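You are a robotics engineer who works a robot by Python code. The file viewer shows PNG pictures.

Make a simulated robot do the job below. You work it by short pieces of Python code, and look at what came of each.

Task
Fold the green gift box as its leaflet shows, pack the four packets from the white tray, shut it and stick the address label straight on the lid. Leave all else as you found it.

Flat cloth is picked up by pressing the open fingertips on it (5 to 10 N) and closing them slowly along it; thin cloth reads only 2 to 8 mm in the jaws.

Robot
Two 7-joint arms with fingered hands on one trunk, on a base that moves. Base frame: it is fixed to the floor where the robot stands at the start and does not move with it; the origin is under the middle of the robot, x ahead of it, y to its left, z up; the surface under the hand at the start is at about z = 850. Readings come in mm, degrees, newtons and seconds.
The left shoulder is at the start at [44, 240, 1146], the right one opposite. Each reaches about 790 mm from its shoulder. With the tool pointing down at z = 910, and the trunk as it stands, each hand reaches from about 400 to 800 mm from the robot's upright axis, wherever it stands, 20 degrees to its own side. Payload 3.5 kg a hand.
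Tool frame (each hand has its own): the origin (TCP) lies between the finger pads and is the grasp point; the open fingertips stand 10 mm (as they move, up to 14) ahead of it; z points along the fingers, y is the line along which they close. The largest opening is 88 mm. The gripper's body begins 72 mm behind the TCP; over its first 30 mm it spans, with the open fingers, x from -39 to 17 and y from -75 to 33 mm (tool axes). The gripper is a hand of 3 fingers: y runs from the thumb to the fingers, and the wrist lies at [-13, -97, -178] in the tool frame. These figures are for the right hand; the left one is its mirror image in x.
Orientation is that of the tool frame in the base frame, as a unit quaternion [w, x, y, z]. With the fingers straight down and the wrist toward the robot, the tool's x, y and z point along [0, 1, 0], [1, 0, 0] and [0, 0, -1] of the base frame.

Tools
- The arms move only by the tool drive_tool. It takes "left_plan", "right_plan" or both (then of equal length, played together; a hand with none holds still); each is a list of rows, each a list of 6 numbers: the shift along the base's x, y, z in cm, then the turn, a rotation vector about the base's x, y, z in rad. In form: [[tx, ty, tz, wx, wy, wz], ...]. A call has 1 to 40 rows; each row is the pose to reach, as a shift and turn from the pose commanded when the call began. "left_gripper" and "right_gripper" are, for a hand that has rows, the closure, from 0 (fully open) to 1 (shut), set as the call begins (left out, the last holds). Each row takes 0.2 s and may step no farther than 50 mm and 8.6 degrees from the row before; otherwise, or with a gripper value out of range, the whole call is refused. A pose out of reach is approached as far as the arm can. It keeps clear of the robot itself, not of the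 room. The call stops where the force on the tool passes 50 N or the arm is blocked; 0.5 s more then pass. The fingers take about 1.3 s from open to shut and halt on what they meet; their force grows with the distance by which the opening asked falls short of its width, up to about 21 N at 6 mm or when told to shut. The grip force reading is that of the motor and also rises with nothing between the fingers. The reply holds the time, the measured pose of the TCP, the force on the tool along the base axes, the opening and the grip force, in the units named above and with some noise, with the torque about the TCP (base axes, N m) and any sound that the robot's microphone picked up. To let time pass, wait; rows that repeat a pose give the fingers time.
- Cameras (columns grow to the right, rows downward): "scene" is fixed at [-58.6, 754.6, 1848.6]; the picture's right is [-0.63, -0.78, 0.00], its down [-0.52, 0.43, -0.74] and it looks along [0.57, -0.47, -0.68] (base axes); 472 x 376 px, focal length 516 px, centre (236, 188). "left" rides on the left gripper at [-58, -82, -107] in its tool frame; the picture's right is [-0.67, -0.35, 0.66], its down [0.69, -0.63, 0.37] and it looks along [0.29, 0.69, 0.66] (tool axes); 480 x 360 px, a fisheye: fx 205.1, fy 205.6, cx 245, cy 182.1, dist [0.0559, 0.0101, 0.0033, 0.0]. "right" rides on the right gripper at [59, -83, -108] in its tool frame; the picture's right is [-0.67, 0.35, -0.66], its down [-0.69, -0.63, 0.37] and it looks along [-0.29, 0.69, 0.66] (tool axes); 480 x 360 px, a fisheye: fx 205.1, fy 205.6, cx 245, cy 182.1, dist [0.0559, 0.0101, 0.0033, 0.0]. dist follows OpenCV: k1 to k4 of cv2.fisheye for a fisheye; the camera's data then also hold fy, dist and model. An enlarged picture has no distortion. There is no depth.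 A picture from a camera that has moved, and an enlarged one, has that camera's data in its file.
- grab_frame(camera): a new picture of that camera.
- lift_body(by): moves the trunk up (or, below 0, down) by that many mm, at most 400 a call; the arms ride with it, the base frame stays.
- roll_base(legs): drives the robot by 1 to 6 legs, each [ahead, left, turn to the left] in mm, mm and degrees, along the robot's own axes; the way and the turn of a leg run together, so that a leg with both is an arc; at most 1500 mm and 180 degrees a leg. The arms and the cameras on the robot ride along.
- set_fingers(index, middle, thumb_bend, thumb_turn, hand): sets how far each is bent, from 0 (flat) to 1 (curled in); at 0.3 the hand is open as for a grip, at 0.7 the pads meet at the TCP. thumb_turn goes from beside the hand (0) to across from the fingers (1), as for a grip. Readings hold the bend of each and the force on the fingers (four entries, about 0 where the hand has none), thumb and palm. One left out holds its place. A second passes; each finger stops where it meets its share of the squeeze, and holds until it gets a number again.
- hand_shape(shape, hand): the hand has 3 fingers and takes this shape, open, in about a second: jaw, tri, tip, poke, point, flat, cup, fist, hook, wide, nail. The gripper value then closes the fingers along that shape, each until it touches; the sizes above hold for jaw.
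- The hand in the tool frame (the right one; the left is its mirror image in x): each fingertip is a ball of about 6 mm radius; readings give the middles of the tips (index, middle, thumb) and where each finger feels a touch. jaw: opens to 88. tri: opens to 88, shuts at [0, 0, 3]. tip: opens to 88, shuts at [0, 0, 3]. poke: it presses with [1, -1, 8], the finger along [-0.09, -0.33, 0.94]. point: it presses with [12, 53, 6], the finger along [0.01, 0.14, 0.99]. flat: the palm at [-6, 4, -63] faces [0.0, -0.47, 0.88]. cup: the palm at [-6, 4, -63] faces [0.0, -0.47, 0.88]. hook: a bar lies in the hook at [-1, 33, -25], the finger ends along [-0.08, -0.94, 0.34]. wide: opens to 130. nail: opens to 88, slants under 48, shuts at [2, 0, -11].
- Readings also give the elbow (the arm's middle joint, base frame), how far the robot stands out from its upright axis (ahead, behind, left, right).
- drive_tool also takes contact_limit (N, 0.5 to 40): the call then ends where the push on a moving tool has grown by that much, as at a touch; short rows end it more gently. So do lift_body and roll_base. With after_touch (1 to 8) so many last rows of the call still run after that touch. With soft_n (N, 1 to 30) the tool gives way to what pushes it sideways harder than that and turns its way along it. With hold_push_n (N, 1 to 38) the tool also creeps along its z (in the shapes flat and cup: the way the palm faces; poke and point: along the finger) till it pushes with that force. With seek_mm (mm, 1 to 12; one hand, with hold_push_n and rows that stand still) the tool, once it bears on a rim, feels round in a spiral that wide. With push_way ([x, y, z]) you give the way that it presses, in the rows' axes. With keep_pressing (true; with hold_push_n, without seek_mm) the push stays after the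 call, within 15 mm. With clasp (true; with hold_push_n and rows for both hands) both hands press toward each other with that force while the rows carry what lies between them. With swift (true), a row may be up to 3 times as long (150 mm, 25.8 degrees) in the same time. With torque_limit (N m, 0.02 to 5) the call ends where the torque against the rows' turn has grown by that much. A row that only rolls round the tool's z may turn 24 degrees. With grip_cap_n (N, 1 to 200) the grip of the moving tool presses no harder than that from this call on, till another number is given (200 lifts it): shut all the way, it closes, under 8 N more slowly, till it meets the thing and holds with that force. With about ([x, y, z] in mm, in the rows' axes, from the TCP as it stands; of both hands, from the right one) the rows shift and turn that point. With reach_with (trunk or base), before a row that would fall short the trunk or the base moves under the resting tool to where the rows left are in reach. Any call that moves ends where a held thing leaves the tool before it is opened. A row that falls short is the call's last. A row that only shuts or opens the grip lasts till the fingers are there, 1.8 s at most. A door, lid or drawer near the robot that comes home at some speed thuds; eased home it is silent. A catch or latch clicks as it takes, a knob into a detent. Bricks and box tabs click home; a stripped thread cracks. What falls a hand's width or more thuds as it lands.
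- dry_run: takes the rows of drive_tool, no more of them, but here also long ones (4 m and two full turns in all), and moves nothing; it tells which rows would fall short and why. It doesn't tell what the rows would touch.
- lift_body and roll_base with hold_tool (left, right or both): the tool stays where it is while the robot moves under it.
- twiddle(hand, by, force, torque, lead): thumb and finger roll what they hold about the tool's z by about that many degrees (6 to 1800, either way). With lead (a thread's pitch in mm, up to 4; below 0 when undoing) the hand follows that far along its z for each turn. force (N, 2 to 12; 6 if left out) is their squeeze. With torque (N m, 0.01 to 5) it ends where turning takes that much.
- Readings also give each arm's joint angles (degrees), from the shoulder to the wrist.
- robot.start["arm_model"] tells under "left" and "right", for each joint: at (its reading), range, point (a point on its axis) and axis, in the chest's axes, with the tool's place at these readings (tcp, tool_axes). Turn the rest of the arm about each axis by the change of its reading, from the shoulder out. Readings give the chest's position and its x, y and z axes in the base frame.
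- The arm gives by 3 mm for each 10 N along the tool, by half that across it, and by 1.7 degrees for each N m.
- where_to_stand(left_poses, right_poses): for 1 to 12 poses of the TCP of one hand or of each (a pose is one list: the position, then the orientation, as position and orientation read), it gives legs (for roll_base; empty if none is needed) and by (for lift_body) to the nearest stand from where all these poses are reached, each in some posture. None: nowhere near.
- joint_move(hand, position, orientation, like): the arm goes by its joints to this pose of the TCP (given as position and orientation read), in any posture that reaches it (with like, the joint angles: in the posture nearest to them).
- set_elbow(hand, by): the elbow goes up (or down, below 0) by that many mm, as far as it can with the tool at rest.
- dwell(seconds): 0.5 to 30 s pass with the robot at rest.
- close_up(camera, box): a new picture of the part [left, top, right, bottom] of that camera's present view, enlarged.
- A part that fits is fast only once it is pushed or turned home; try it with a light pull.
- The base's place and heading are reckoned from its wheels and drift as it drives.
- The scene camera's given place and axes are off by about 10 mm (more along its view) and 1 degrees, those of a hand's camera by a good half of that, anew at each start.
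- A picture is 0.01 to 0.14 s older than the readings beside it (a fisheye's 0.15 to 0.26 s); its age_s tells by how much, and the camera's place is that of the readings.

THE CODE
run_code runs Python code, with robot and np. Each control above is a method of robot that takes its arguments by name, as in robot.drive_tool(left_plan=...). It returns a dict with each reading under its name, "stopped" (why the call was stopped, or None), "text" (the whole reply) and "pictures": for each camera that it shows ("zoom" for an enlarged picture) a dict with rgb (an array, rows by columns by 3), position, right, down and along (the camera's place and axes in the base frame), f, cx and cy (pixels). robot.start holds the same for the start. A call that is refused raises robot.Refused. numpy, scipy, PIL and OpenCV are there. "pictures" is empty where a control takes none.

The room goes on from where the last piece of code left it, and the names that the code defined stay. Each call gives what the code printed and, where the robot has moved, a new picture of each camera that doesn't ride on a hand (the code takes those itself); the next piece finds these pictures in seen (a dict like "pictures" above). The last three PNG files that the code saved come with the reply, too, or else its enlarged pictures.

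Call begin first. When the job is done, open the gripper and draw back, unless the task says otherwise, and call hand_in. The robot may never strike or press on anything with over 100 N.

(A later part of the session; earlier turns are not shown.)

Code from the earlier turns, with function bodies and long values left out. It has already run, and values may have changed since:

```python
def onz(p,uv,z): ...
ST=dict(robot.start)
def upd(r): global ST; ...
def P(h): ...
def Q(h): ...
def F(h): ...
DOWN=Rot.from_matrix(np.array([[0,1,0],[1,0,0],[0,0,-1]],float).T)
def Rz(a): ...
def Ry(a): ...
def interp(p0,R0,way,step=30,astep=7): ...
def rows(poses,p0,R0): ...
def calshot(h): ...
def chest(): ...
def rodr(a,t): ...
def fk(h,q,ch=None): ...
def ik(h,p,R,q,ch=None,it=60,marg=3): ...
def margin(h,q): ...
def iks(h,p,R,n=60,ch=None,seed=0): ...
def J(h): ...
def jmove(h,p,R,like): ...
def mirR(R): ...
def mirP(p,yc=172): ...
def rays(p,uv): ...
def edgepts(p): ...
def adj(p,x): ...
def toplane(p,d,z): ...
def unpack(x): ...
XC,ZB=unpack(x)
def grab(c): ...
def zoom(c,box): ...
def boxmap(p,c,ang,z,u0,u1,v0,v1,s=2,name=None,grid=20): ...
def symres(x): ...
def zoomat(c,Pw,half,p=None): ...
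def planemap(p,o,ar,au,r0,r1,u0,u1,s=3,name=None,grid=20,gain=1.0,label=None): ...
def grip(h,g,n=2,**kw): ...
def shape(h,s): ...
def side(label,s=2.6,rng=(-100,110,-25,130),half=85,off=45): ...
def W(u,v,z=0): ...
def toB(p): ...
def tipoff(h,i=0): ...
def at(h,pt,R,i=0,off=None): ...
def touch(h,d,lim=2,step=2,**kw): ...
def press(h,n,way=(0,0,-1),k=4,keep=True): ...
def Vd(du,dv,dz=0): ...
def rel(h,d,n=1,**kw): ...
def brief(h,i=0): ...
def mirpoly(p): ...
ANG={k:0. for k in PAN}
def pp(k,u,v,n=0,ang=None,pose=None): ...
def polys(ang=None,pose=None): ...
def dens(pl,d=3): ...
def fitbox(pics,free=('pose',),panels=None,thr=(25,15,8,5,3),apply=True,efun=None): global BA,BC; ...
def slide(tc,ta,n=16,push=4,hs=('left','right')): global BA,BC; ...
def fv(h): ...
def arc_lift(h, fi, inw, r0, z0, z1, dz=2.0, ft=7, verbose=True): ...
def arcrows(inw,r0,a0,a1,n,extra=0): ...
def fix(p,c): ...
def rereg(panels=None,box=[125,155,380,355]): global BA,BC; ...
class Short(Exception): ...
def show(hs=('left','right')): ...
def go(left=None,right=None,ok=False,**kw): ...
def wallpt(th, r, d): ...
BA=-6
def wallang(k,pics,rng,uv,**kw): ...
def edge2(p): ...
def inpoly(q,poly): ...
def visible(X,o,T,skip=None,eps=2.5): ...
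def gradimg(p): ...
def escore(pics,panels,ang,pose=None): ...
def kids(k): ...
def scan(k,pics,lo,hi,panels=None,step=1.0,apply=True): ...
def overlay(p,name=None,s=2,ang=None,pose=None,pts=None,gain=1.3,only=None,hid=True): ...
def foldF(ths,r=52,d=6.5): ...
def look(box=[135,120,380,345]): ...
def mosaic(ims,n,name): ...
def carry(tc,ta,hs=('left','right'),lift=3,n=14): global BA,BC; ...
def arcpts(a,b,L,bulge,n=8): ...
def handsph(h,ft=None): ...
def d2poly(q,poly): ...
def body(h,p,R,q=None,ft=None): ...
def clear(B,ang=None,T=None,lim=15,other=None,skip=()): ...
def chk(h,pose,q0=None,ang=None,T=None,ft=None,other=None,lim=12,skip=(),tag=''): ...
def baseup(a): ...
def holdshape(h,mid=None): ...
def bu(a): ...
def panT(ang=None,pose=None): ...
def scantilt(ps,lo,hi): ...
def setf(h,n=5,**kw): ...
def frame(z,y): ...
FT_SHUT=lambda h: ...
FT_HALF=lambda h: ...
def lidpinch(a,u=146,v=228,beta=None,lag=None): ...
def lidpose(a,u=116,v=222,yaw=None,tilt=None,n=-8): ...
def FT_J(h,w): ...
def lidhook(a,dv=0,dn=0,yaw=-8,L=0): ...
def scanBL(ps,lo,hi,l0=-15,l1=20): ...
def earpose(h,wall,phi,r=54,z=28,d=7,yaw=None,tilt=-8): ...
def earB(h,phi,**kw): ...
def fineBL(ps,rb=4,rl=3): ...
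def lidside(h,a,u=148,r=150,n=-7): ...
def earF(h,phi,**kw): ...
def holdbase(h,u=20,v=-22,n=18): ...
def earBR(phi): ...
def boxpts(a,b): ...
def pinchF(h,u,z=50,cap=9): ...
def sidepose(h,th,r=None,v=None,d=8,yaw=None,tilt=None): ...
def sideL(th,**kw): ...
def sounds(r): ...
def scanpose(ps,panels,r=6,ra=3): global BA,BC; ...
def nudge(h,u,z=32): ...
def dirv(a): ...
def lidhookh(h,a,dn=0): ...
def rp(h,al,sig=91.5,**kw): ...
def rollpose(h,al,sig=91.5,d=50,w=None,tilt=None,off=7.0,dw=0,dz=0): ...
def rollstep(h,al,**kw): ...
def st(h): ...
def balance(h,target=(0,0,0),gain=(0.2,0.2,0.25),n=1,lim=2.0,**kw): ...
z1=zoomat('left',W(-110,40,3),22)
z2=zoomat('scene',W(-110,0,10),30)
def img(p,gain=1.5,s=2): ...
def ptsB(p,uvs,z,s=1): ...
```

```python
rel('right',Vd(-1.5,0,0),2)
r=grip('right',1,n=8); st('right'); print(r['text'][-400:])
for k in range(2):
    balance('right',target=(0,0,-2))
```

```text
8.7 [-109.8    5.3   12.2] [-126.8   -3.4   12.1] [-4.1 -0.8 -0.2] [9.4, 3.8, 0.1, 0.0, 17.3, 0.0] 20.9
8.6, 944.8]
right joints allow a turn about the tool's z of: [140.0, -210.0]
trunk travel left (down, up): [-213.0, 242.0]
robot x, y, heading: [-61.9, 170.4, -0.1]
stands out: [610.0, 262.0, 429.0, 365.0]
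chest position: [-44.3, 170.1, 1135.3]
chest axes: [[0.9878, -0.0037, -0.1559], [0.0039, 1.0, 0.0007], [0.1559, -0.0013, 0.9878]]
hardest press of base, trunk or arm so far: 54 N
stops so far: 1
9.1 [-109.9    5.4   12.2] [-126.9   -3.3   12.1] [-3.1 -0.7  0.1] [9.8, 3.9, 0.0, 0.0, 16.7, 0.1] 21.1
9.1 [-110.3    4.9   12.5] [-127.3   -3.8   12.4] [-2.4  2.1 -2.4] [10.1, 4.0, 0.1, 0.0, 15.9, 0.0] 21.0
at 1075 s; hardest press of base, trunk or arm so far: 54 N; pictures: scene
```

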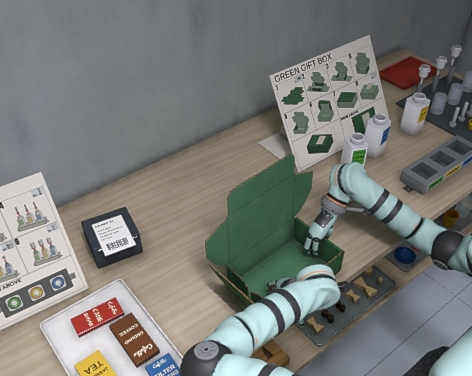

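```python
print([l for l in r['text'].split('\n') if 'sound' in l.lower() or 'click' in l.lower() or 'heard' in l.lower()])
upd(robot.dwell(seconds=0.5))
z1=zoomat('left',W(-110,40,3),22)
z2=zoomat('scene',W(-110,0,10),30)
mosaic([img(z1,1.8,1.6),img(z2,1.8,2)],2,'m.png')
```

```text
[]
at 1075 s; hardest press of base, trunk or arm so far: 54 N; pictures: scene, m.png
```

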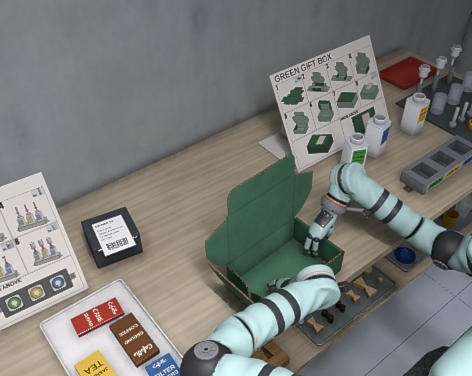

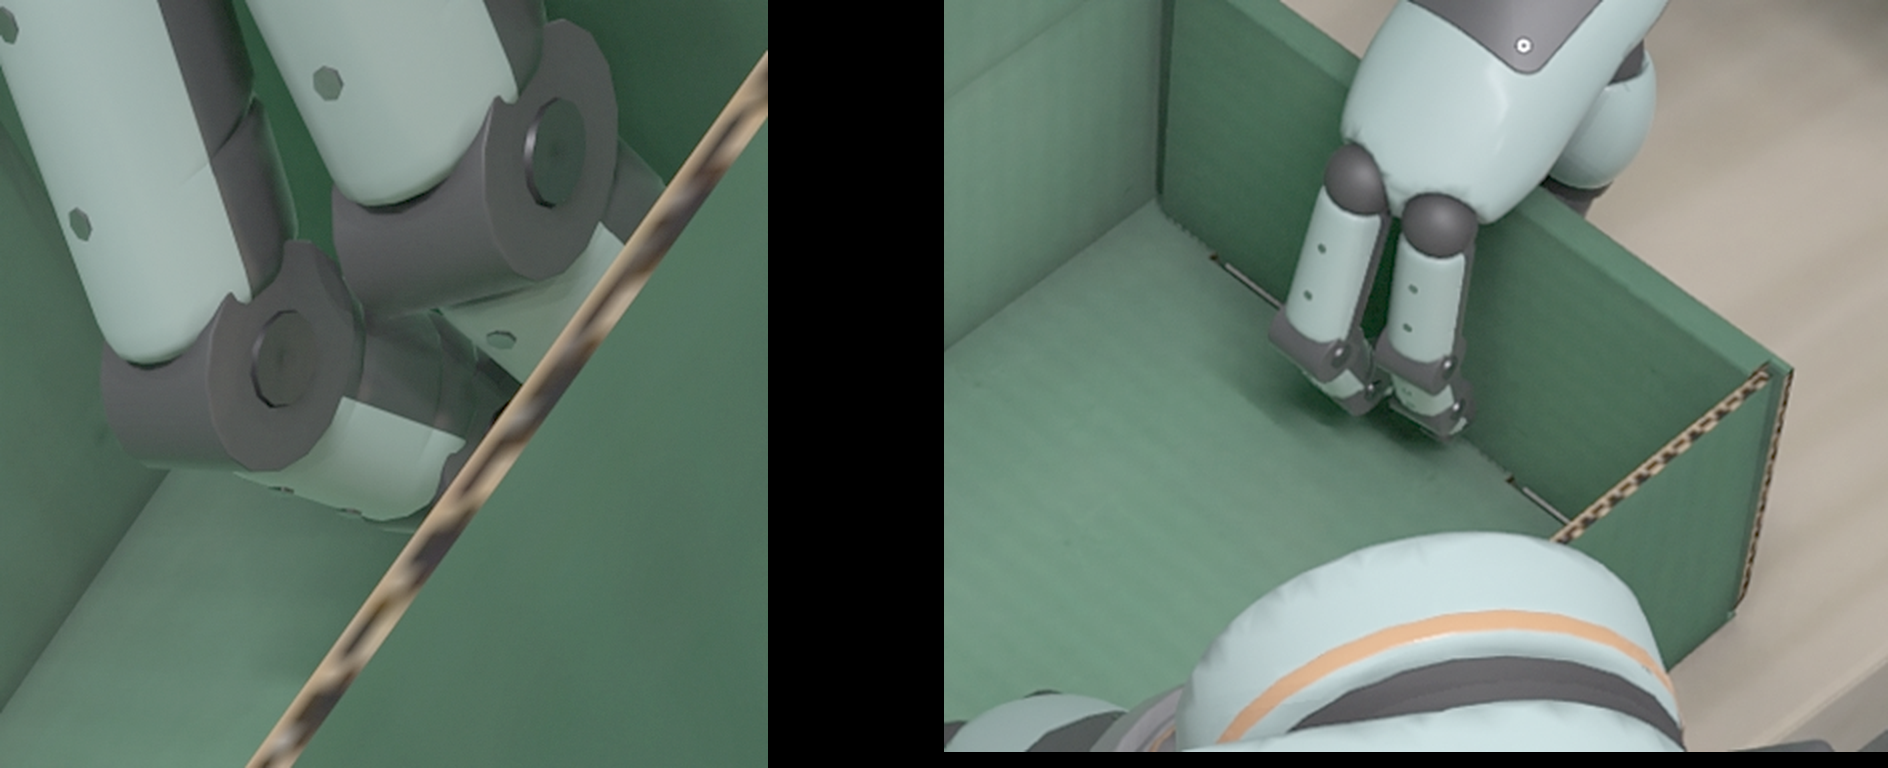

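```python
print(r['text'][:300]); print(list(r.keys()))
for k in range(3):
    balance('right',target=(0,0,6))
```

```text
time_s: 1073.3
left_position: [399.2, 233.3, 864.0]
left_orientation: [-0.018, 0.738, 0.675, -0.012]
left_force: [-2.9, 1.1, 17.5]
left_mean force: [-2.48, 1.11, 18.08]
left_still pressing with: 18
left_ft_torque: [0.07, -0.89, 0.13]
left_grip_width: 79.7
left_grasp_force: 0.0
left_shape: jaw
left_b
['stopped', 'text', 'time_s', 'left_position', 'left_orientation', 'left_force', 'left_mean force', 'left_still pressing with', 'left_ft_torque', 'left_grip_width', 'left_grasp_force', 'left_shape', 'left_bend', 'left_finger forces', 'left_fingertips', 'left_touch', 'left_joint angles', 'left_elbow', 'right_position', 'right_orientation', 'right_force', 'right_mean force', 'right_ft_torque', 'right_grip_width', 'right_grasp_force', 'right_shape', 'right_bend', 'right_finger forces', 'right_fingertips', 'right_touch', 'right_joint angles', 'right_elbow', "right joints allow a turn about the tool's z of", 'trunk travel left (down, up)', 'robot x, y, heading', 'stands out', 'chest position', 'chest axes', 'hardest press of base, trunk or arm so far', 'stops so far', 'pictures']
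8.6 [-109.1    7.3   12.3] [-125.1   -2.6   11.8] [-0.2 -0.1  0.8] [10.9, 5.0, 0.0, 0.1, 16.4, 0.1] 21.5
8.7 [-110.     8.4   12.6] [-125.1   -2.7   11.5] [ 0.6 -1.1  2.1] [11.0, 5.8, 0.1, 0.0, 17.2, 0.0] 21.4
8.2 [-110.5    7.5   11.8] [-126.5   -2.    10.9] [-2.6  2.   4.8] [10.7, 5.8, 0.1, 0.1, 18.3, 0.0] 20.8
at 1077 s; hardest press of base, trunk or arm so far: 54 N; pictures: scene
```

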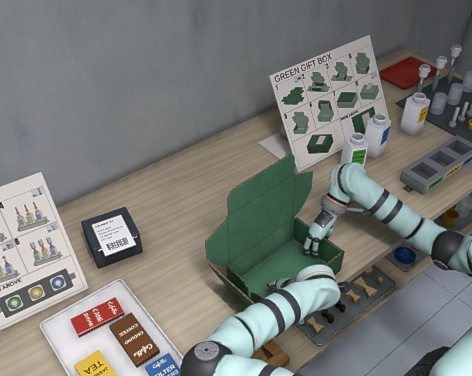

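```python
balance('right',target=(0,0,0))
r=grip('right',1-30/88,n=4); st('right')
r=rel('right',(0,0,90),6); sounds(r)
upd(robot.dwell(seconds=1))
z1=zoomat('left',W(-110,40,3),22)
z2=zoomat('scene',W(-110,0,20),30)
mosaic([img(z1,1.8,1.6),img(z2,1.8,2)],2,'m.png')
```

```text
8.2 [-110.7    7.8   12. ] [-126.6   -1.7   11.1] [-0.6  0.1  2.5] [11.1, 5.8, 0.0, 0.0, 17.4, 0.0] 21.5
   > heard: click, click
27.5 [-95.5   5.9  10.5] [-139.8   -3.9    9. ] [ 0.2 -0.1  0.6] [0.0, 0.1, 0.0, 0.1, 0.0, 0.0] 0.1
at 1082 s; hardest press of base, trunk or arm so far: 54 N; pictures: scene, m.png
```

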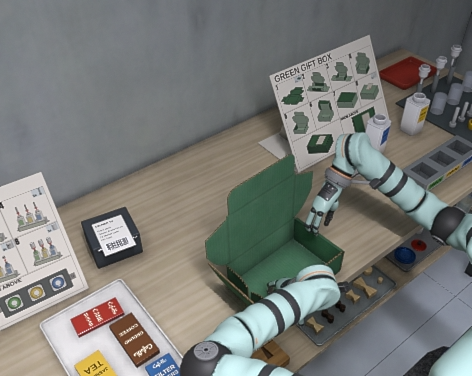

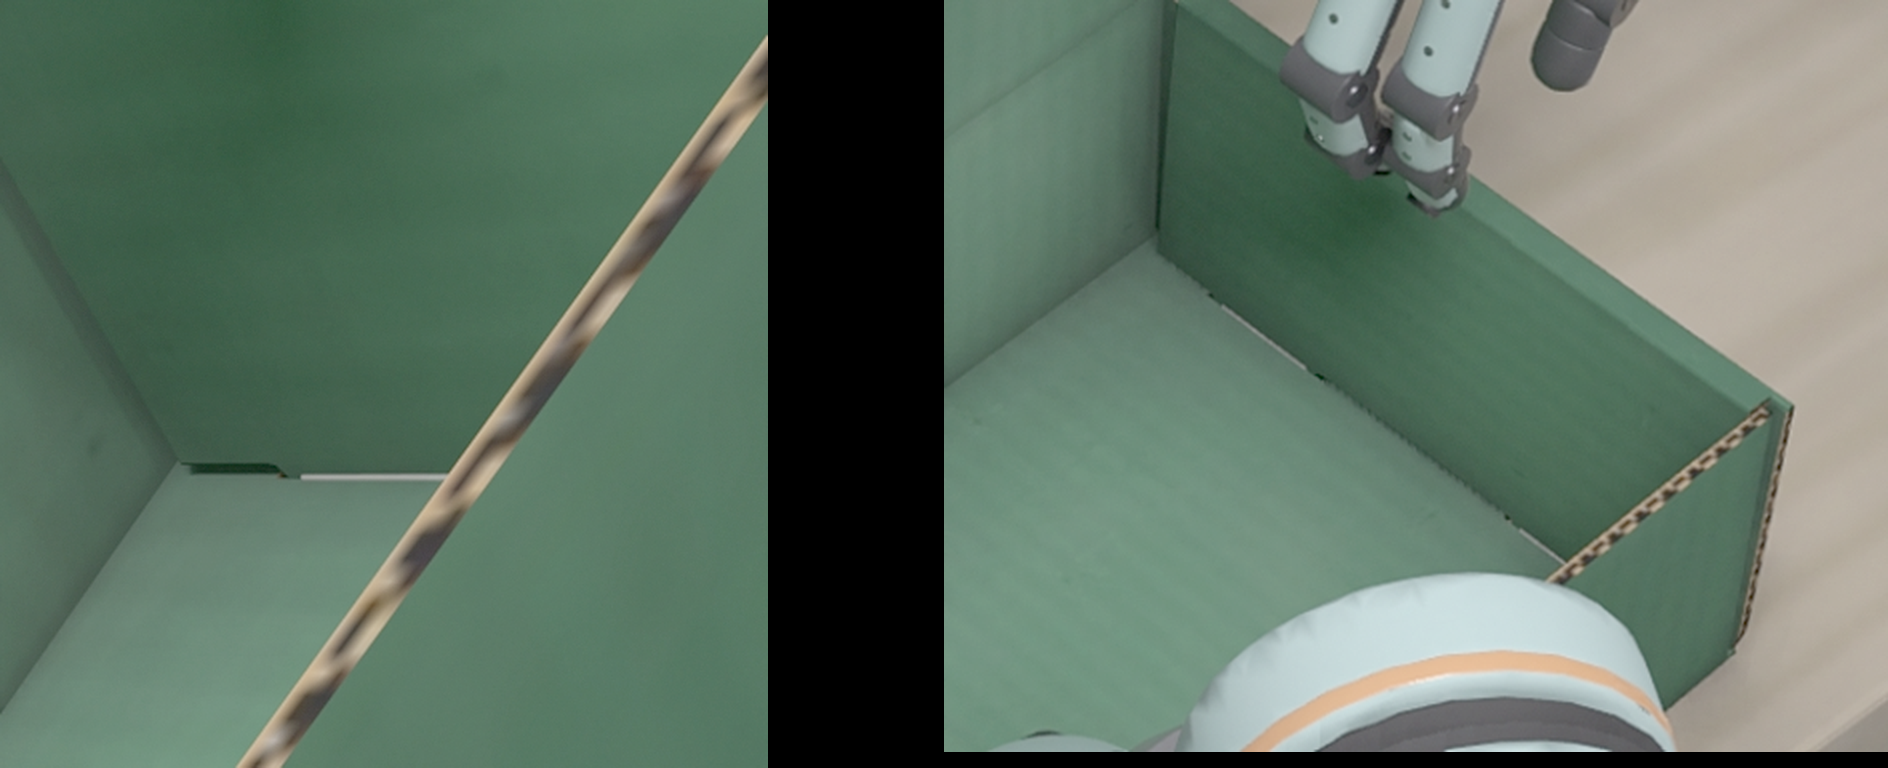

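```python
print(ptsB(z1,[(302,477),(445,477)],0.5,1.6), ptsB(z1,[(182,463),(275,464)],1.5,1.6))
ANG.update(Sr=90,Rr=90,Ir=90)
# press on top with closed fingers
h='right'; R=Rz(BA+90)*DOWN
go(right=[at(h,W(-115,0,100),R,off=[-2,0,3])],right_gripper=0.93,quiet=True,hold=5)
st(h)
r=touch(h,(0,0,-25),2); st(h)
r=press(h,8,k=5,keep=False); st(h)
rel(h,(0,0,30),3)
upd(robot.dwell(seconds=1))
z1b=zoomat('left',W(-110,40,3),22)
mosaic([img(z1,1.8,1.6),img(z1b,1.8,1.6)],2,'m.png')
```

```text
[array([-107.9,   48.3,    0.5]), array([-108. ,   28.2,    0.5])] [array([-108.6,   67.4,    1.5]), array([-108.4,   52.2,    1.5])]
7.6 [-108.1    6.2   99.5] [-125.6   -2.4  100.2] [ 0.7 -0.6  0.3] [0.0, 0.1, 0.0, 0.1, 0.1, 0.0] 0.0
right p [475.8  62.2 932.9] tip [-107.5   -5.3   76.6] F [-1.  -0.9  1.5] w 7.3 ff [0.0, 0.0, 0.1, 0.0, 1.4, 0.0] j [59, 26, -14, 82, 117, -126, -7] elb [261, -141, 980]
7.3 [-107.1    6.9   76.6] [-126.4   -1.6   77.4] [-1.  -0.9  1.5] [0.0, 0.0, 0.1, 0.0, 1.4, 0.0] 0.0
right p [474.8  61.4 926.4] tip [-108.3   -6.3   70.2] F [-1.6  0.3  0.9] w 7.2 ff [0.1, 0.2, 0.1, 0.0, 1.2, 0.0] j [58, 25, -14, 81, 116, -126, -8] elb [257, -141, 979]
7.2 [-107.8    5.9   70.1] [-128.2   -2.8   69.8] [-1.6  0.3  0.9] [0.1, 0.2, 0.1, 0.0, 1.2, 0.0] 0.0
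at 1090 s; hardest press of base, trunk or arm so far: 54 N; pictures: scene, m.png
```

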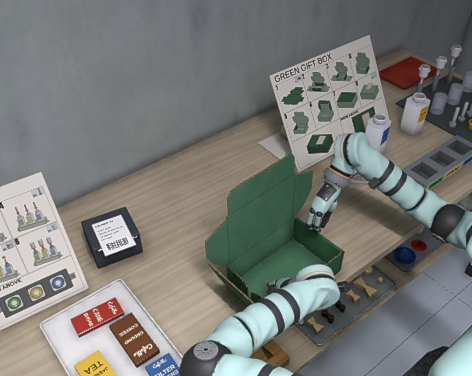

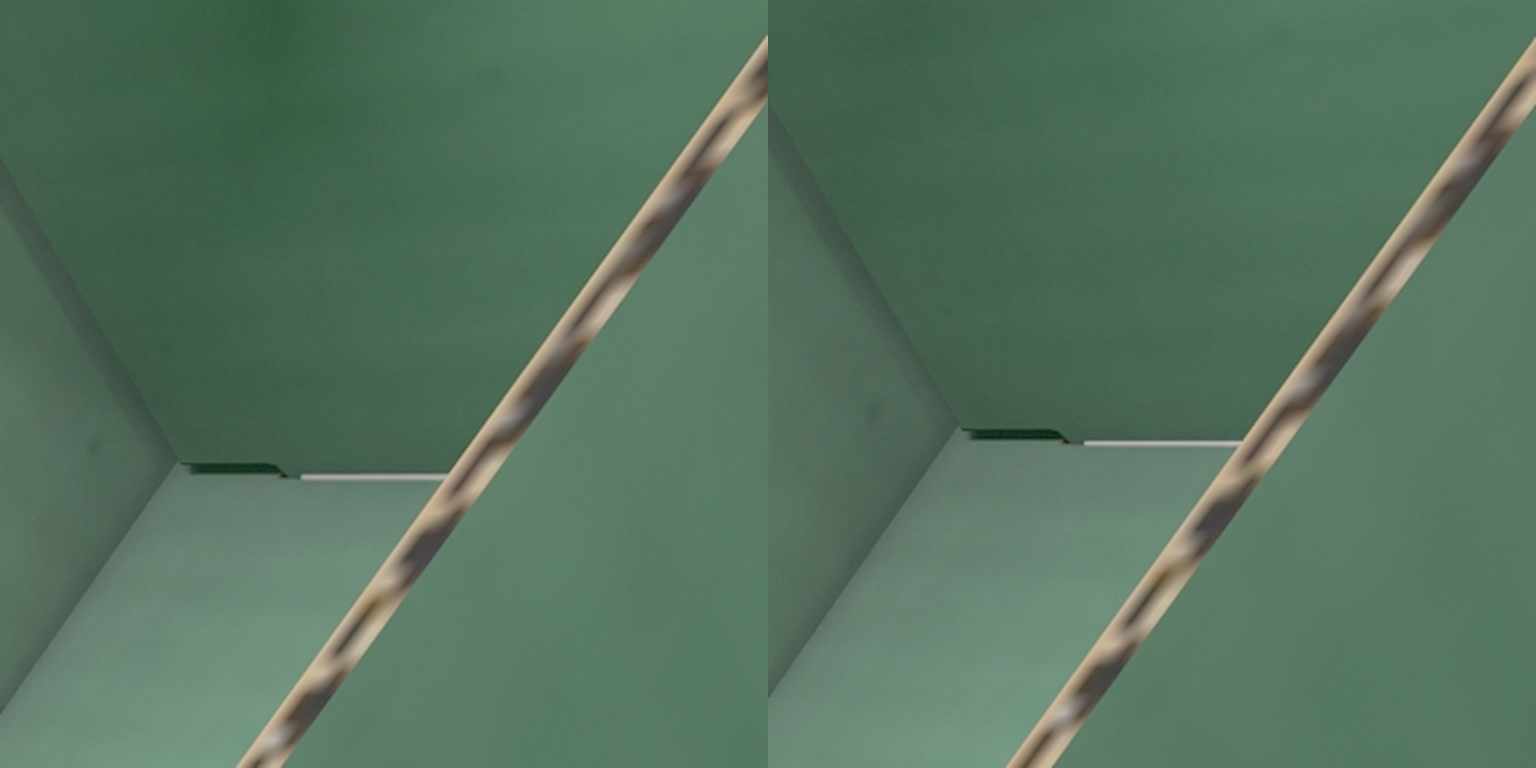

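```python
rel('left',(0,0,110),6)
st('left'); show('left')
```

```text
80.4 [ 60.2 -23.5 103.9] [  64.8 -119.1  113.8] [ 0.9 -1.1  0.6] [0.1, 0.0, 0.0, 0.0, 0.0, 0.0] 0.0
left p [398.1 232.4 965.2] tip [ 46.5 -24.9 104.8] F [ 0.9 -1.1  0.6] w 80.4 ff [0.1, 0.0, 0.0, 0.0, 0.0, 0.0] j [93, 52, -74, 123, 92, -102, 120] elb [288, 540, 1168]
at 1093 s; hardest press of base, trunk or arm so far: 54 N; pictures: scene
```

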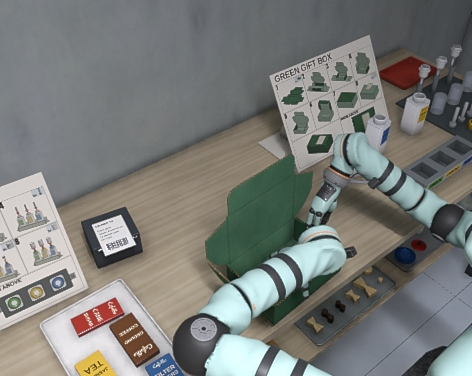

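```python
h='left'
print(ANG)
p0,R0=rp(h,0,52); print(toB(p0))
q=J(h)
pa=(P(h)+[0,0,95],Q(h))
pb=(W(200,-10,200),Rz(BA-45)*DOWN)
pc=(p0+Vd(15,0,90),R0)
for tag,po in [('a',pa),('b',pb),('c',pc),('0',(p0,R0))]+[(str(s),rp(h,0,s)) for s in(70,87)]+[(str(a),rp(h,a)) for a in(45,90,120,160)]:
    q,B=chk(h,po,q,tag=tag,ft=FT_J(h,86))
```

```text
{'base': 0.0, 'F': 91.0, 'B': 86.0, 'L': 2.0, 'T': 0.0, 'eFl': 95.0, 'eBl': 96.0, 'wl': 0.0, 'Sl': 71.0, 'Rl': -4.0, 'Il': 0.0, 'eFr': 89.0, 'eBr': 86.0, 'wr': 0.0, 'Sr': 90, 'Rr': 90, 'Ir': 90, 'tilt': 0}
[252.01  -2.    95.16]
a left [104, 55, -69, 119, 109, -106, 117] e0 elb [279, 536, 1228] 
b left [74, 77, -44, 110, 114, -79, 32] e0 elb [194, 650, 1161] 
c left [68, 72, -38, 83, 154, -103, -27] e0 elb [202, 644, 1130] 
0 left [57, 67, -37, 85, 143, -93, -35] e0 elb [198, 641, 1083] 
70 left [62, 65, -39, 88, 141, -92, -29] e0 elb [212, 631, 1090] index/Il:-7 middle/Il:-6 indextip/Il:-2 middletip/Il:-2
87 left [65, 62, -41, 90, 138, -90, -25] e0 elb [228, 617, 1091] 
45 left [67, 56, -43, 91, 132, -85, -21] e0 elb [248, 592, 1081] thumb/Il:2 thumbtip/Il:11
90 left [64, 52, -44, 90, 126, -81, -24] e0 elb [249, 580, 1054] thumb/Il:-8 thumbtip/Rl:7 thumbtip/Il:7 thumbtip/Sl:8 thumb/Rl:9
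120 left [61, 49, -44, 88, 123, -78, -26] e0 elb [249, 571, 1036] flange/Il:-10 thumb/Il:-7 thumb/Rl:-5 thumb/Sl:-2 thumbtip/Sl:3 palm/Il:5 cam/Il:6
160 left [62, 49, -47, 88, 121, -79, -25] e0 elb [249, 571, 1036] flange/Il:-26 thumb/Il:-9 palm/Il:-5 thumb/Rl:-2 thumb/Sl:3 cam/Il:5
at 1093 s; hardest press of base, trunk or arm so far: 54 N; pictures: none, as the robot has not moved
```

```python
go(left=[pa,pb,pc],left_gripper=0.02)
h='right'; s=-1; R=Rz(BA-8*s)*Ry(4)*DOWN
pr=at(h,W(-55,-22,125),R,off=[2*s,48,3])
q,B=chk(h,pr,tag='r',ft=FT_J(h,84))
q,B=chk(h,at(h,W(-55,-22,6),R,off=[2*s,48,3]),q,tag='r',ft=FT_J(h,84))
go(right=[(P(h)+[0,0,20],None),pr],right_gripper=0.04)
ps=look([135,120,380,345])
mosaic([overlay(ps[0]),overlay(ps[1]),overlay(ps[2])],2,'m.png')
```

```text
left p [ 457.2  448.1 1038.3] tip [220.5  -7.4 187.8] F [ 0.  -0.5  0.4] w 85.9 ff [0.0, 0.0, 0.0, 0.0, 0.0, 0.0] j [66, 70, -35, 83, 153, -104, -26] elb [197, 646, 1130]
r right [67, 33, -40, 119, 96, -138, 113] e0 elb [278, -160, 1029] 
r right [48, 26, -41, 115, 65, -122, 93] e0 elb [217, -152, 934] indextip/base:0 middletip/base:0 indextip/table:2 middletip/table:2 middle/base:9 index/base:10 palm/F:10 thumb/F:11 index/table:11
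right p [406.  113.7 986.6] tip [-49.7 -23.3 127.1] F [ 0.2  0.5 -0.1] w 82.5 ff [0.0, 0.0, 0.0, 0.0, 0.0, 0.1] j [71, 37, -43, 120, 98, -134, 114] elb [283, -171, 1052]
at 1101 s; hardest press of base, trunk or arm so far: 54 N; pictures: scene, m.png
```

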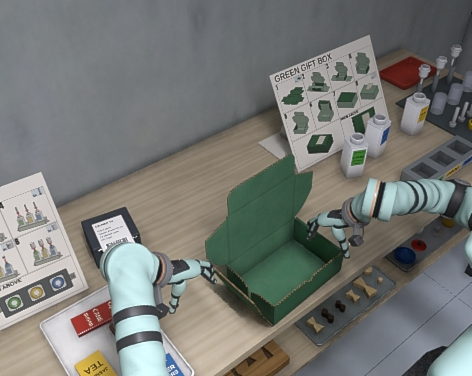

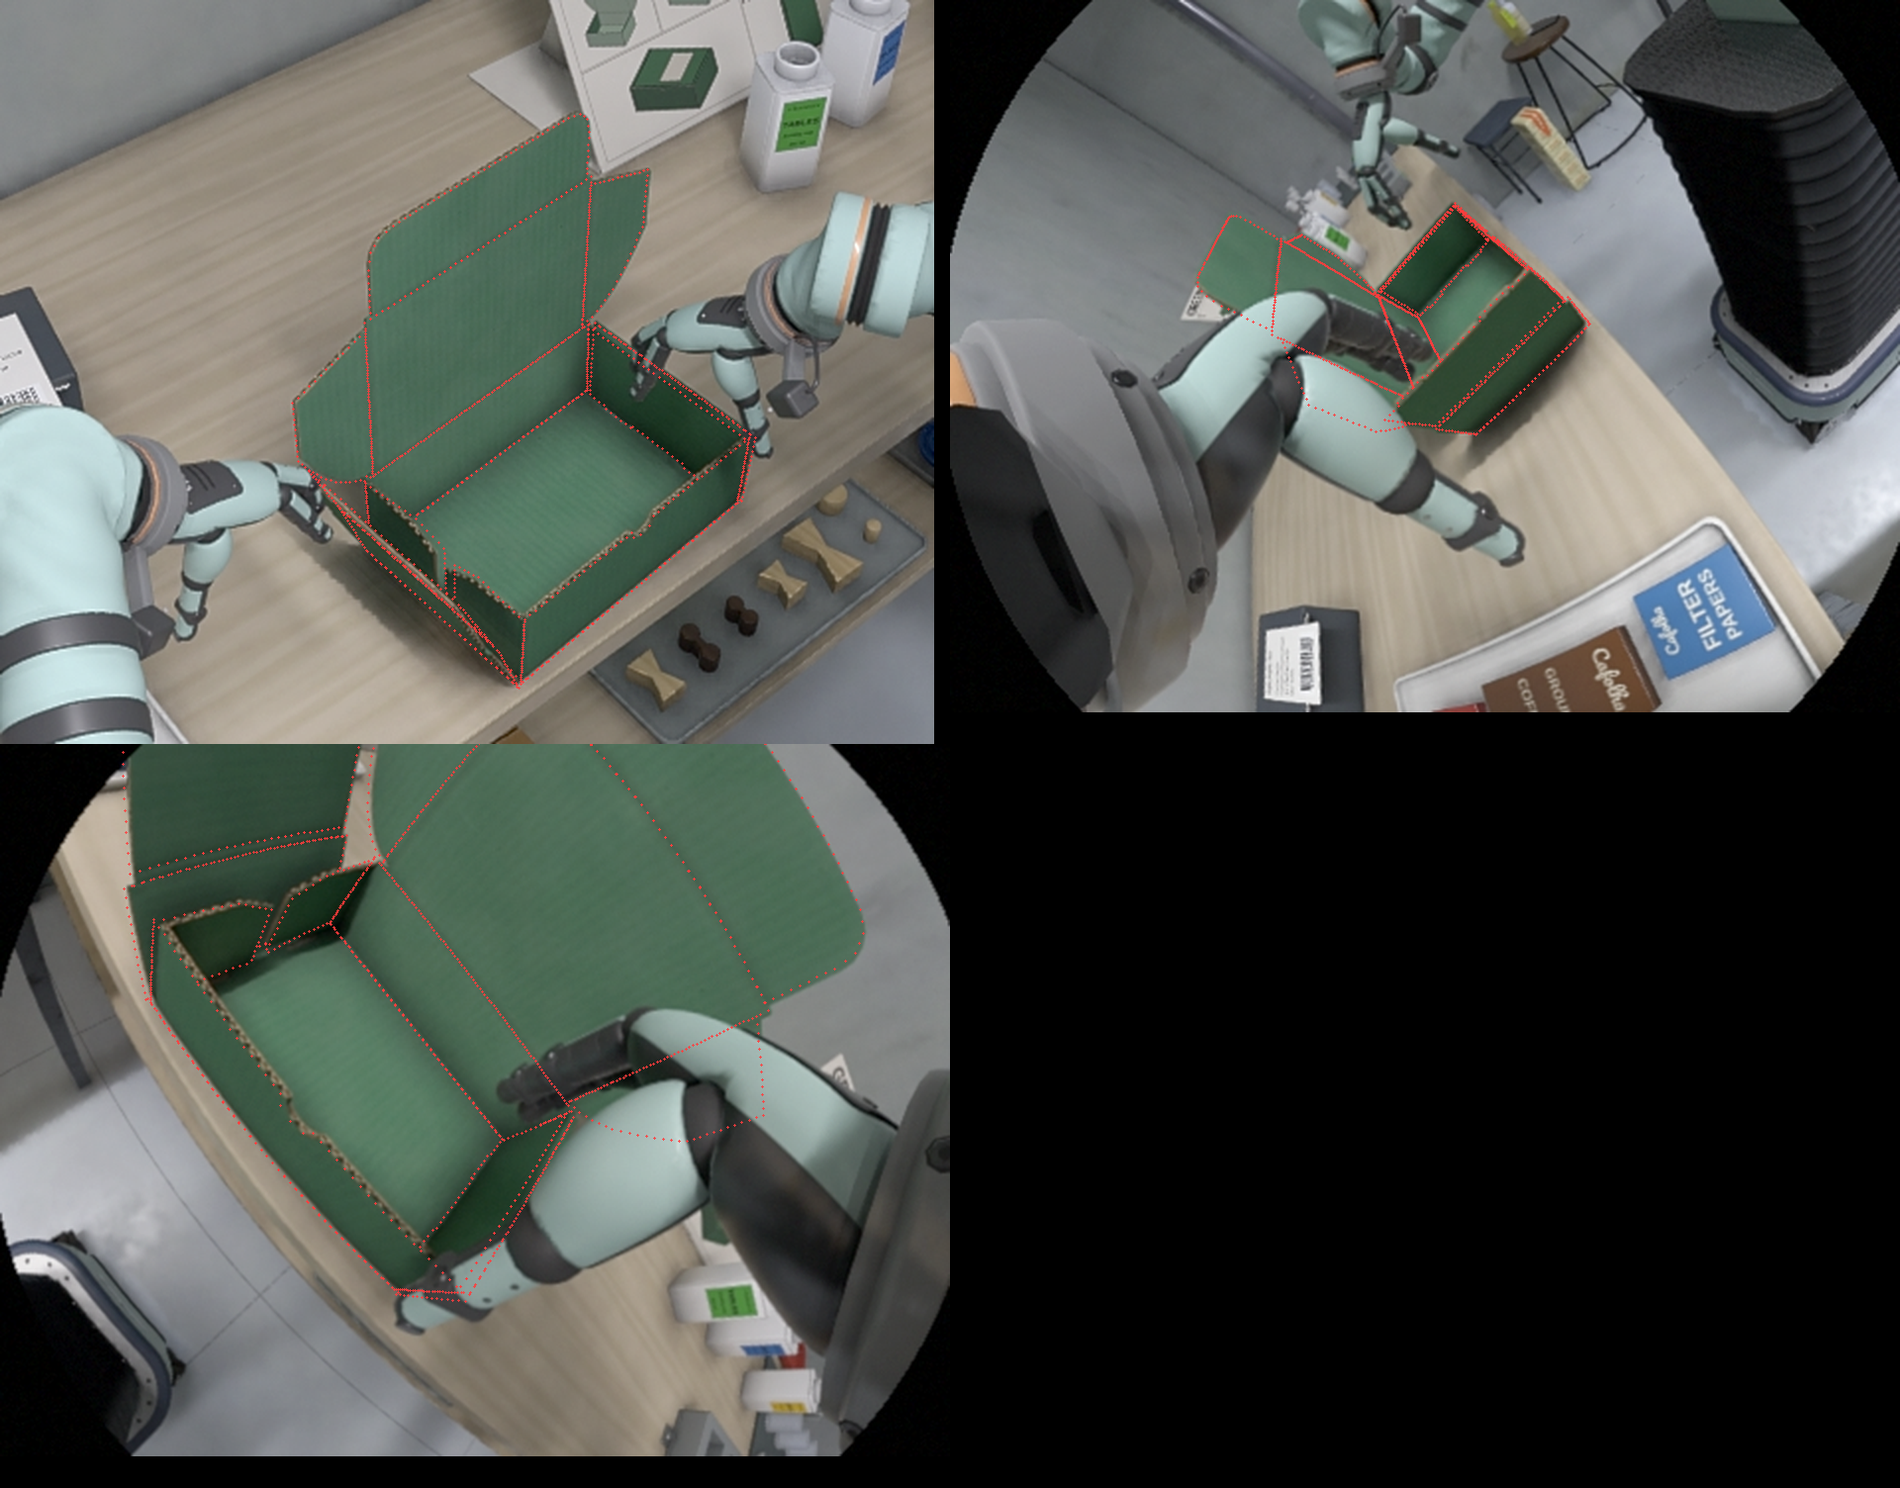

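```python
scanpose(ps,['F','B','base','Sr'],r=2,ra=1)
for k,lo,hi in [('Sl',60,80),('eFl',85,105),('eBl',85,105),('F',85,97)]: scan(k,ps,lo,hi)
holdbase('right',u=55)
h='left'
go(left=[(p0+Vd(15,0,30),R0),rp(h,0,52)],step=15); st(h)
for s_ in (60,66,72,78,83,87):
    go(left=[rp(h,0,s_)],step=6,quiet=True); st(h)
show('left')
```

```text
pose [472.44 177.44   2.14]
Sl = 70.0 score 598.0 median 419.0
eFl = 95.0 score 108.0 median 98.0
eBl = 94.0 score 108.0 median 89.0
F = 91.0 score 652.0 median 580.0
right p [407.5 115.8 864.2] tip [-47.5 -21.5   6. ] F [ 0.3 -3.  17.4] w 80.7 ff [0.1, 17.7, 0.1, 0.0, 0.0, 0.1] j [52, 32, -47, 116, 66, -116, 98] elb [232, -170, 959]
left p [462.6 427.8 949.6] tip [200.6  -5.7  98.7] F [-0.5  0.3 -0.2] w 85.9 ff [0.0, 0.0, 0.0, 0.0, 0.1, 0.0] j [58, 64, -35, 83, 142, -97, -33] elb [204, 637, 1075]
85.9 [201.2   8.4  96.6] [300.8  -1.4  91.2] [-0.5  0.3 -0.2] [0.0, 0.0, 0.0, 0.0, 0.1, 0.0] 0.0
85.9 [189.    6.9 105.7] [288.7  -3.  100.5] [ 0.4 -0.3 -0.1] [0.1, 0.0, 0.0, 0.0, 0.0, 0.1] 0.0
85.9 [177.5   7.7 114.6] [277.   -3.3 109. ] [-0.4 -0.5  0.2] [0.1, 0.1, 0.0, 0.1, 0.0, 0.0] 0.0
85.9 [164.    7.1 118.1] [263.6  -3.  111.8] [0.5 0.4 0.2] [0.0, 0.2, 0.0, 0.0, 0.1, 0.0] 0.0
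85.9 [150.6   7.1 123.5] [250.2  -3.  117.8] [ 0.9 -0.5  0.3] [0.1, 0.3, 0.0, 0.0, 0.0, 0.0] 0.0
85.7 [141.1   5.2 125. ] [238.9  -2.8 118.6] [ 0.3  0.3 -0.2] [0.0, 0.2, 0.0, 0.0, 0.0, 0.0] 0.1
86.7 [130.3   6.8 128.1] [228.2  -1.2 122.3] [0.4 0.1 0.6] [0.0, 0.4, 0.0, 0.0, 0.0, 0.0] 0.1
left p [464.5 357.1 981. ] tip [129.8  -6.2 129.9] F [0.4 0.1 0.6] w 86.7 ff [0.0, 0.4, 0.0, 0.0, 0.0, 0.0] j [65, 59, -38, 88, 137, -93, -23] elb [232, 608, 1084]
at 1115 s; hardest press of base, trunk or arm so far: 54 N; pictures: scene
```

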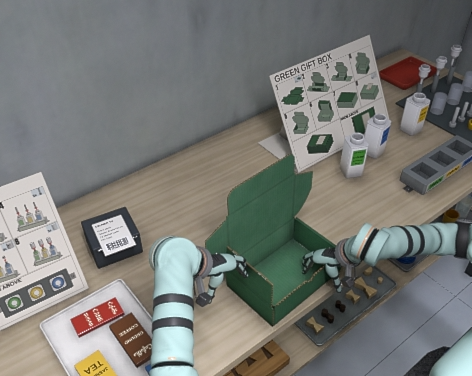

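```python
h='left'
for a in (5,15,25,35,45,55,65,75,83,90):
    go(left=[rp(h,a)],step=5,quiet=True); print(a,end=' '); st(h)
show('left')
ps=look([170,190,370,345])
ANG.update(Sl=91.5,Rl=80,Il=10)
mosaic([overlay(ps[0]),overlay(ps[1]),overlay(ps[2])],2,'m.png')
```

```text
5 86.1 [117.4   9.2 127.1] [213.6  -0.7 120.9] [ 1.1  0.7 -0.9] [0.1, 0.7, 0.0, 0.2, 0.0, 0.1] 0.1
15 86.7 [109.    6.5 128.4] [206.5  -2.9 120.6] [ 1.   0.3 -0.3] [0.1, 1.1, 0.0, 0.0, 0.1, 0.0] 0.1
25 86.2 [ 97.8   7.7 124.2] [193.6  -1.3 117.6] [ 2.6 -1.   1.8] [0.6, 1.3, 0.0, 0.0, 0.0, 0.0] 0.1
35 86.0 [ 89.6   5.4 121. ] [186.1  -3.4 114.3] [2.5 1.2 1. ] [0.0, 2.4, 0.0, 0.1, 0.0, 0.0] 0.0
45 86.2 [ 81.5   7.3 116.3] [178.9  -1.1 109.9] [ 1.7 -0.1  1.1] [0.0, 2.5, 0.0, 0.0, 0.0, 0.1] 0.0
55 86.1 [ 70.8   8.5 110.4] [169.7  -1.7 102.9] [1.8 0.3 2.4] [0.1, 2.4, 0.0, 0.1, 0.1, 0.0] 0.0
65 86.1 [ 67.    9.7 102.7] [165.8  -0.7  94.9] [0.4 0.6 2.1] [0.0, 2.0, 0.0, 0.0, 0.1, 0.1] 0.1
75 85.9 [61.1  4.6 90.8] [158.   -3.5  82.5] [0.8 0.2 1.2] [0.0, 2.0, 0.0, 0.0, 0.0, 0.0] 0.1
83 86.7 [60.4  7.5 84.6] [158.9  -1.5  76.9] [ 1.2 -0.2  1.6] [0.0, 2.0, 0.1, 0.0, 0.0, 0.1] 0.1
90 86.0 [59.   7.5 77.7] [155.7  -2.5  68.1] [ 0.1 -1.3  0.8] [0.0, 1.8, 0.0, 0.1, 0.1, 0.1] 0.1
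left p [466.  284.8 928.1] tip [60.8 -7.3 77.6] F [ 0.1 -1.3  0.8] w 86.0 ff [0.0, 1.8, 0.0, 0.1, 0.1, 0.1] j [63, 49, -41, 88, 125, -84, -22] elb [243, 575, 1044]
at 1125 s; hardest press of base, trunk or arm so far: 54 N; pictures: scene, m.png
```

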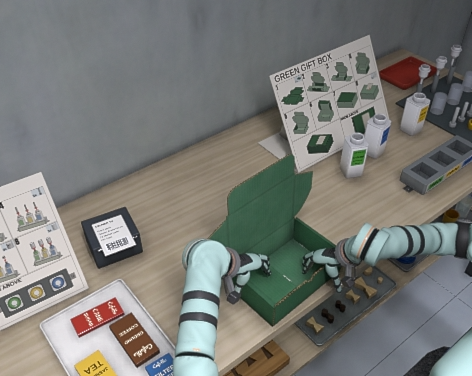

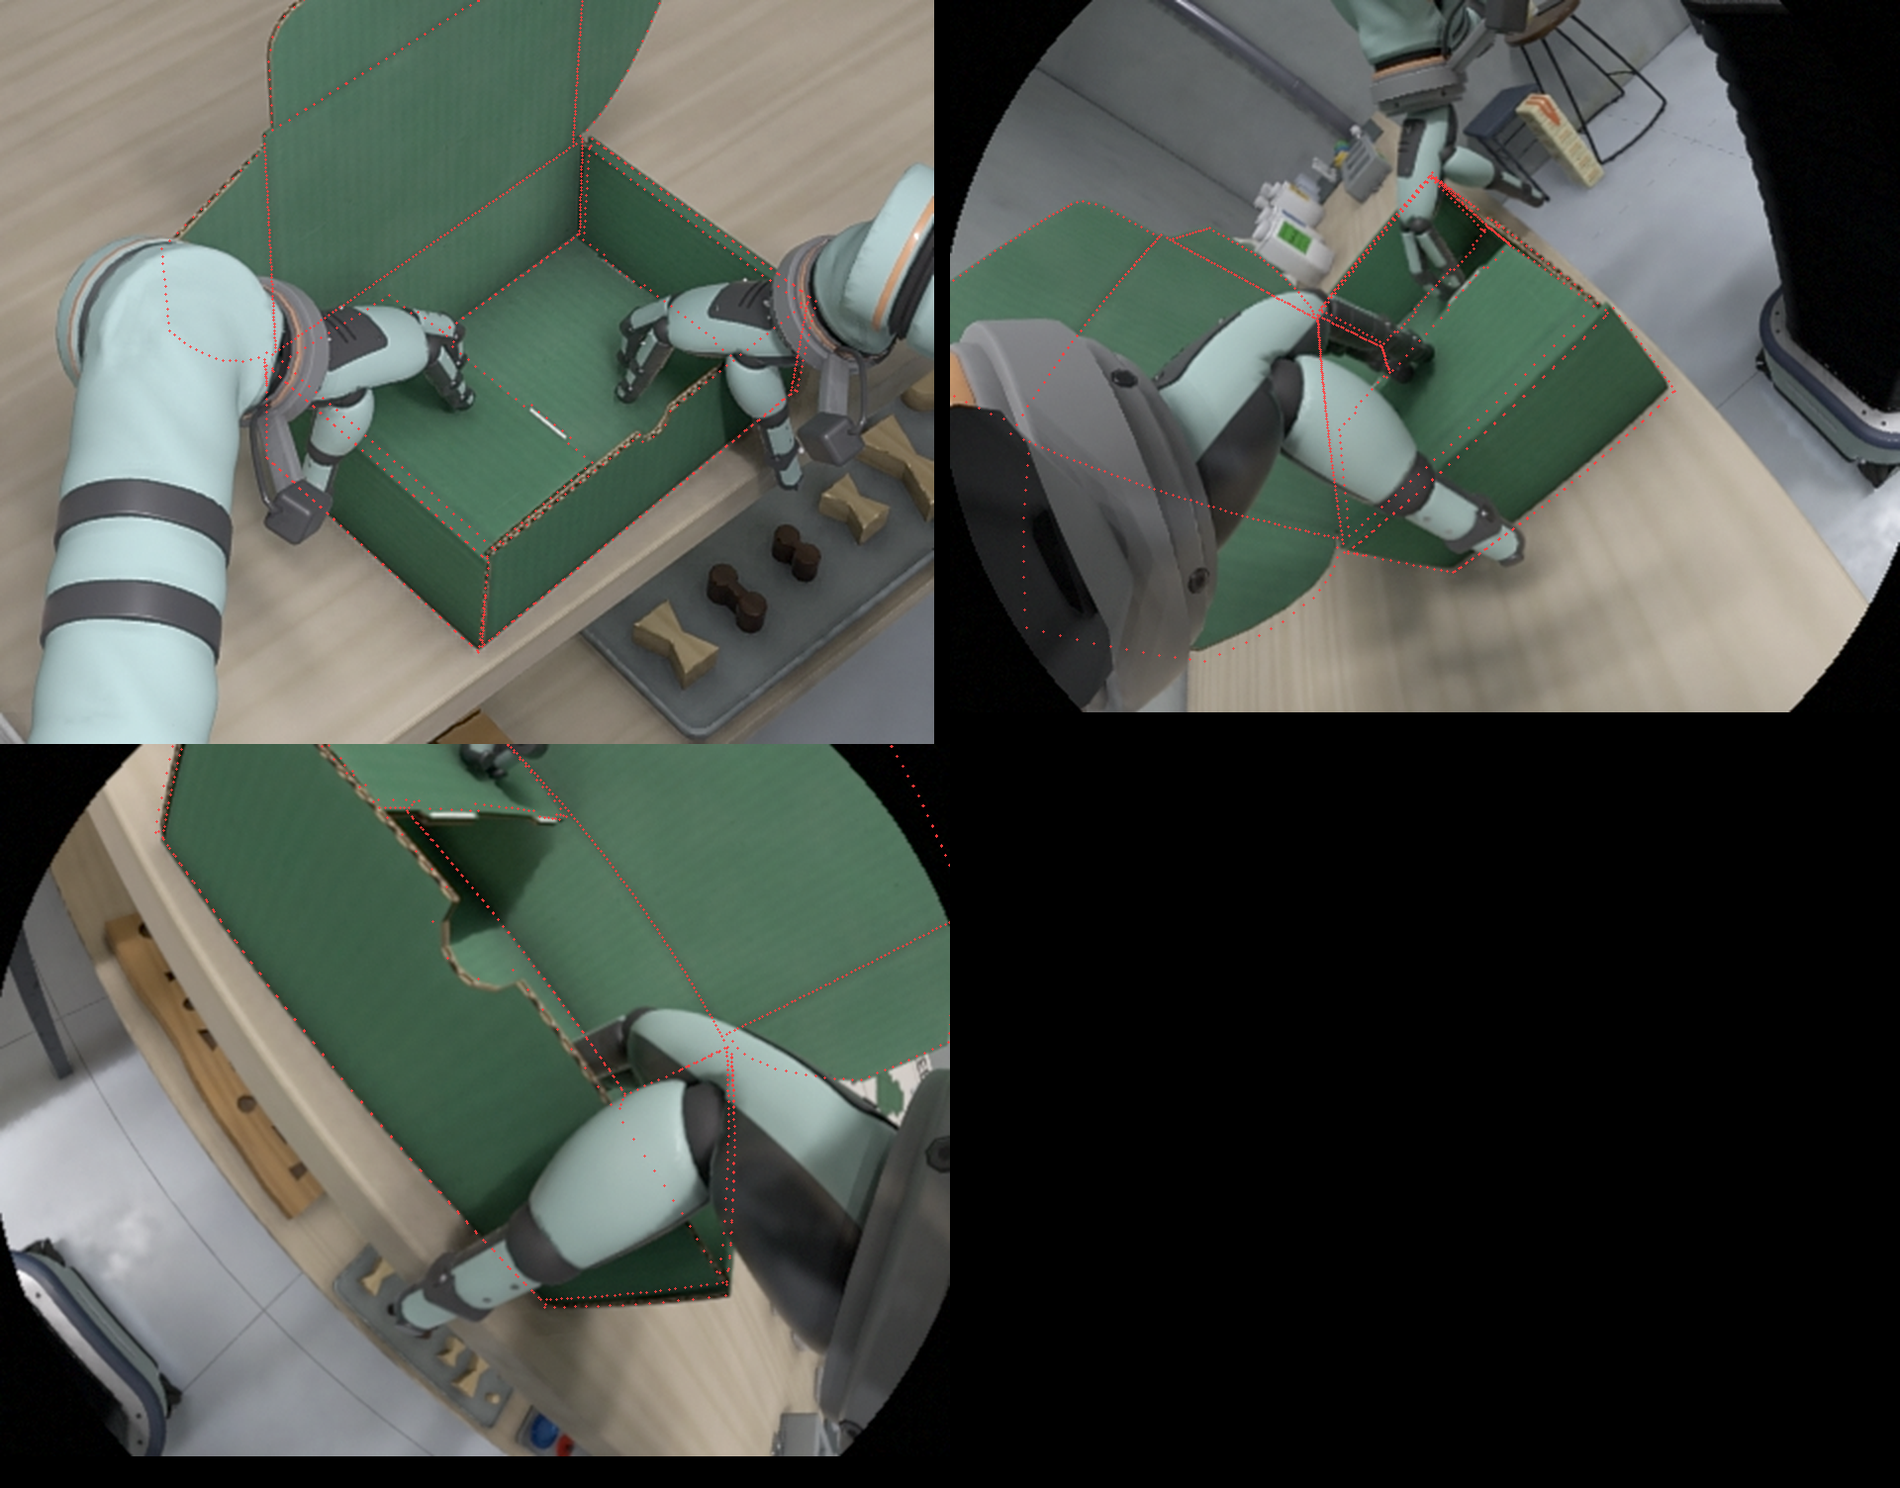

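```python
h='left'
for a in (97,105,112,120,128,136,144,150):
    rollstep(h,a,dw=2)
    if np.linalg.norm(F(h))>12: break
ps=look([170,190,370,345])
ANG.update(Sl=91.5,Rl=88,Il=a-88)
mosaic([overlay(ps[0]),overlay(ps[1]),overlay(ps[2])],2,'m.png')
```

```text
97 w81 79.8 [60.5  7.9 72.1] [154.4  -0.8  61.9] [0.3 1.5 2.2] [0.0, 1.5, 0.0, 0.0, 0.1, 0.0]
105 w66 66.2 [63.1  6.6 63.6] [139.9  -2.9  53. ] [0.3 0.4 1.7] [0.3, 1.4, 0.0, 0.1, 0.0, 0.0]
112 w58 58.5 [61.9  7.4 58.1] [133.4  -0.4  50.4] [-0.8 -0.   1.5] [0.4, 1.1, 0.0, 0.0, 0.0, 0.1]
120 w49 47.8 [63.3  6.7 50.5] [123.7  -2.   43.7] [-1.9  0.5  0.9] [0.7, 0.8, 0.0, 0.0, 0.1, 0.0]
128 w45 41.5 [67.6  5.6 46.2] [123.   -4.   39.3] [-0.1 -0.5  2.4] [1.4, 0.8, 0.0, 0.0, 1.7, 0.1]
136 w41 41.4 [69.8  7.9 40. ] [123.2  -1.   33.6] [-0.7 -0.1  3.1] [1.4, 1.1, 0.0, 0.0, 0.1, 0.0]
144 w36 34.4 [76.3  7.7 34. ] [120.8  -0.8  32.2] [0.7 1.3 1.6] [1.9, 0.9, 0.0, 0.0, 4.0, 0.0]
150 w32 30.7 [82.5  7.4 30.7] [121.8  -2.6  28.9] [2.3 0.6 3.3] [1.3, 0.9, 0.1, 0.1, 3.5, 0.1]
at 1135 s; hardest press of base, trunk or arm so far: 54 N; pictures: scene, m.png
```

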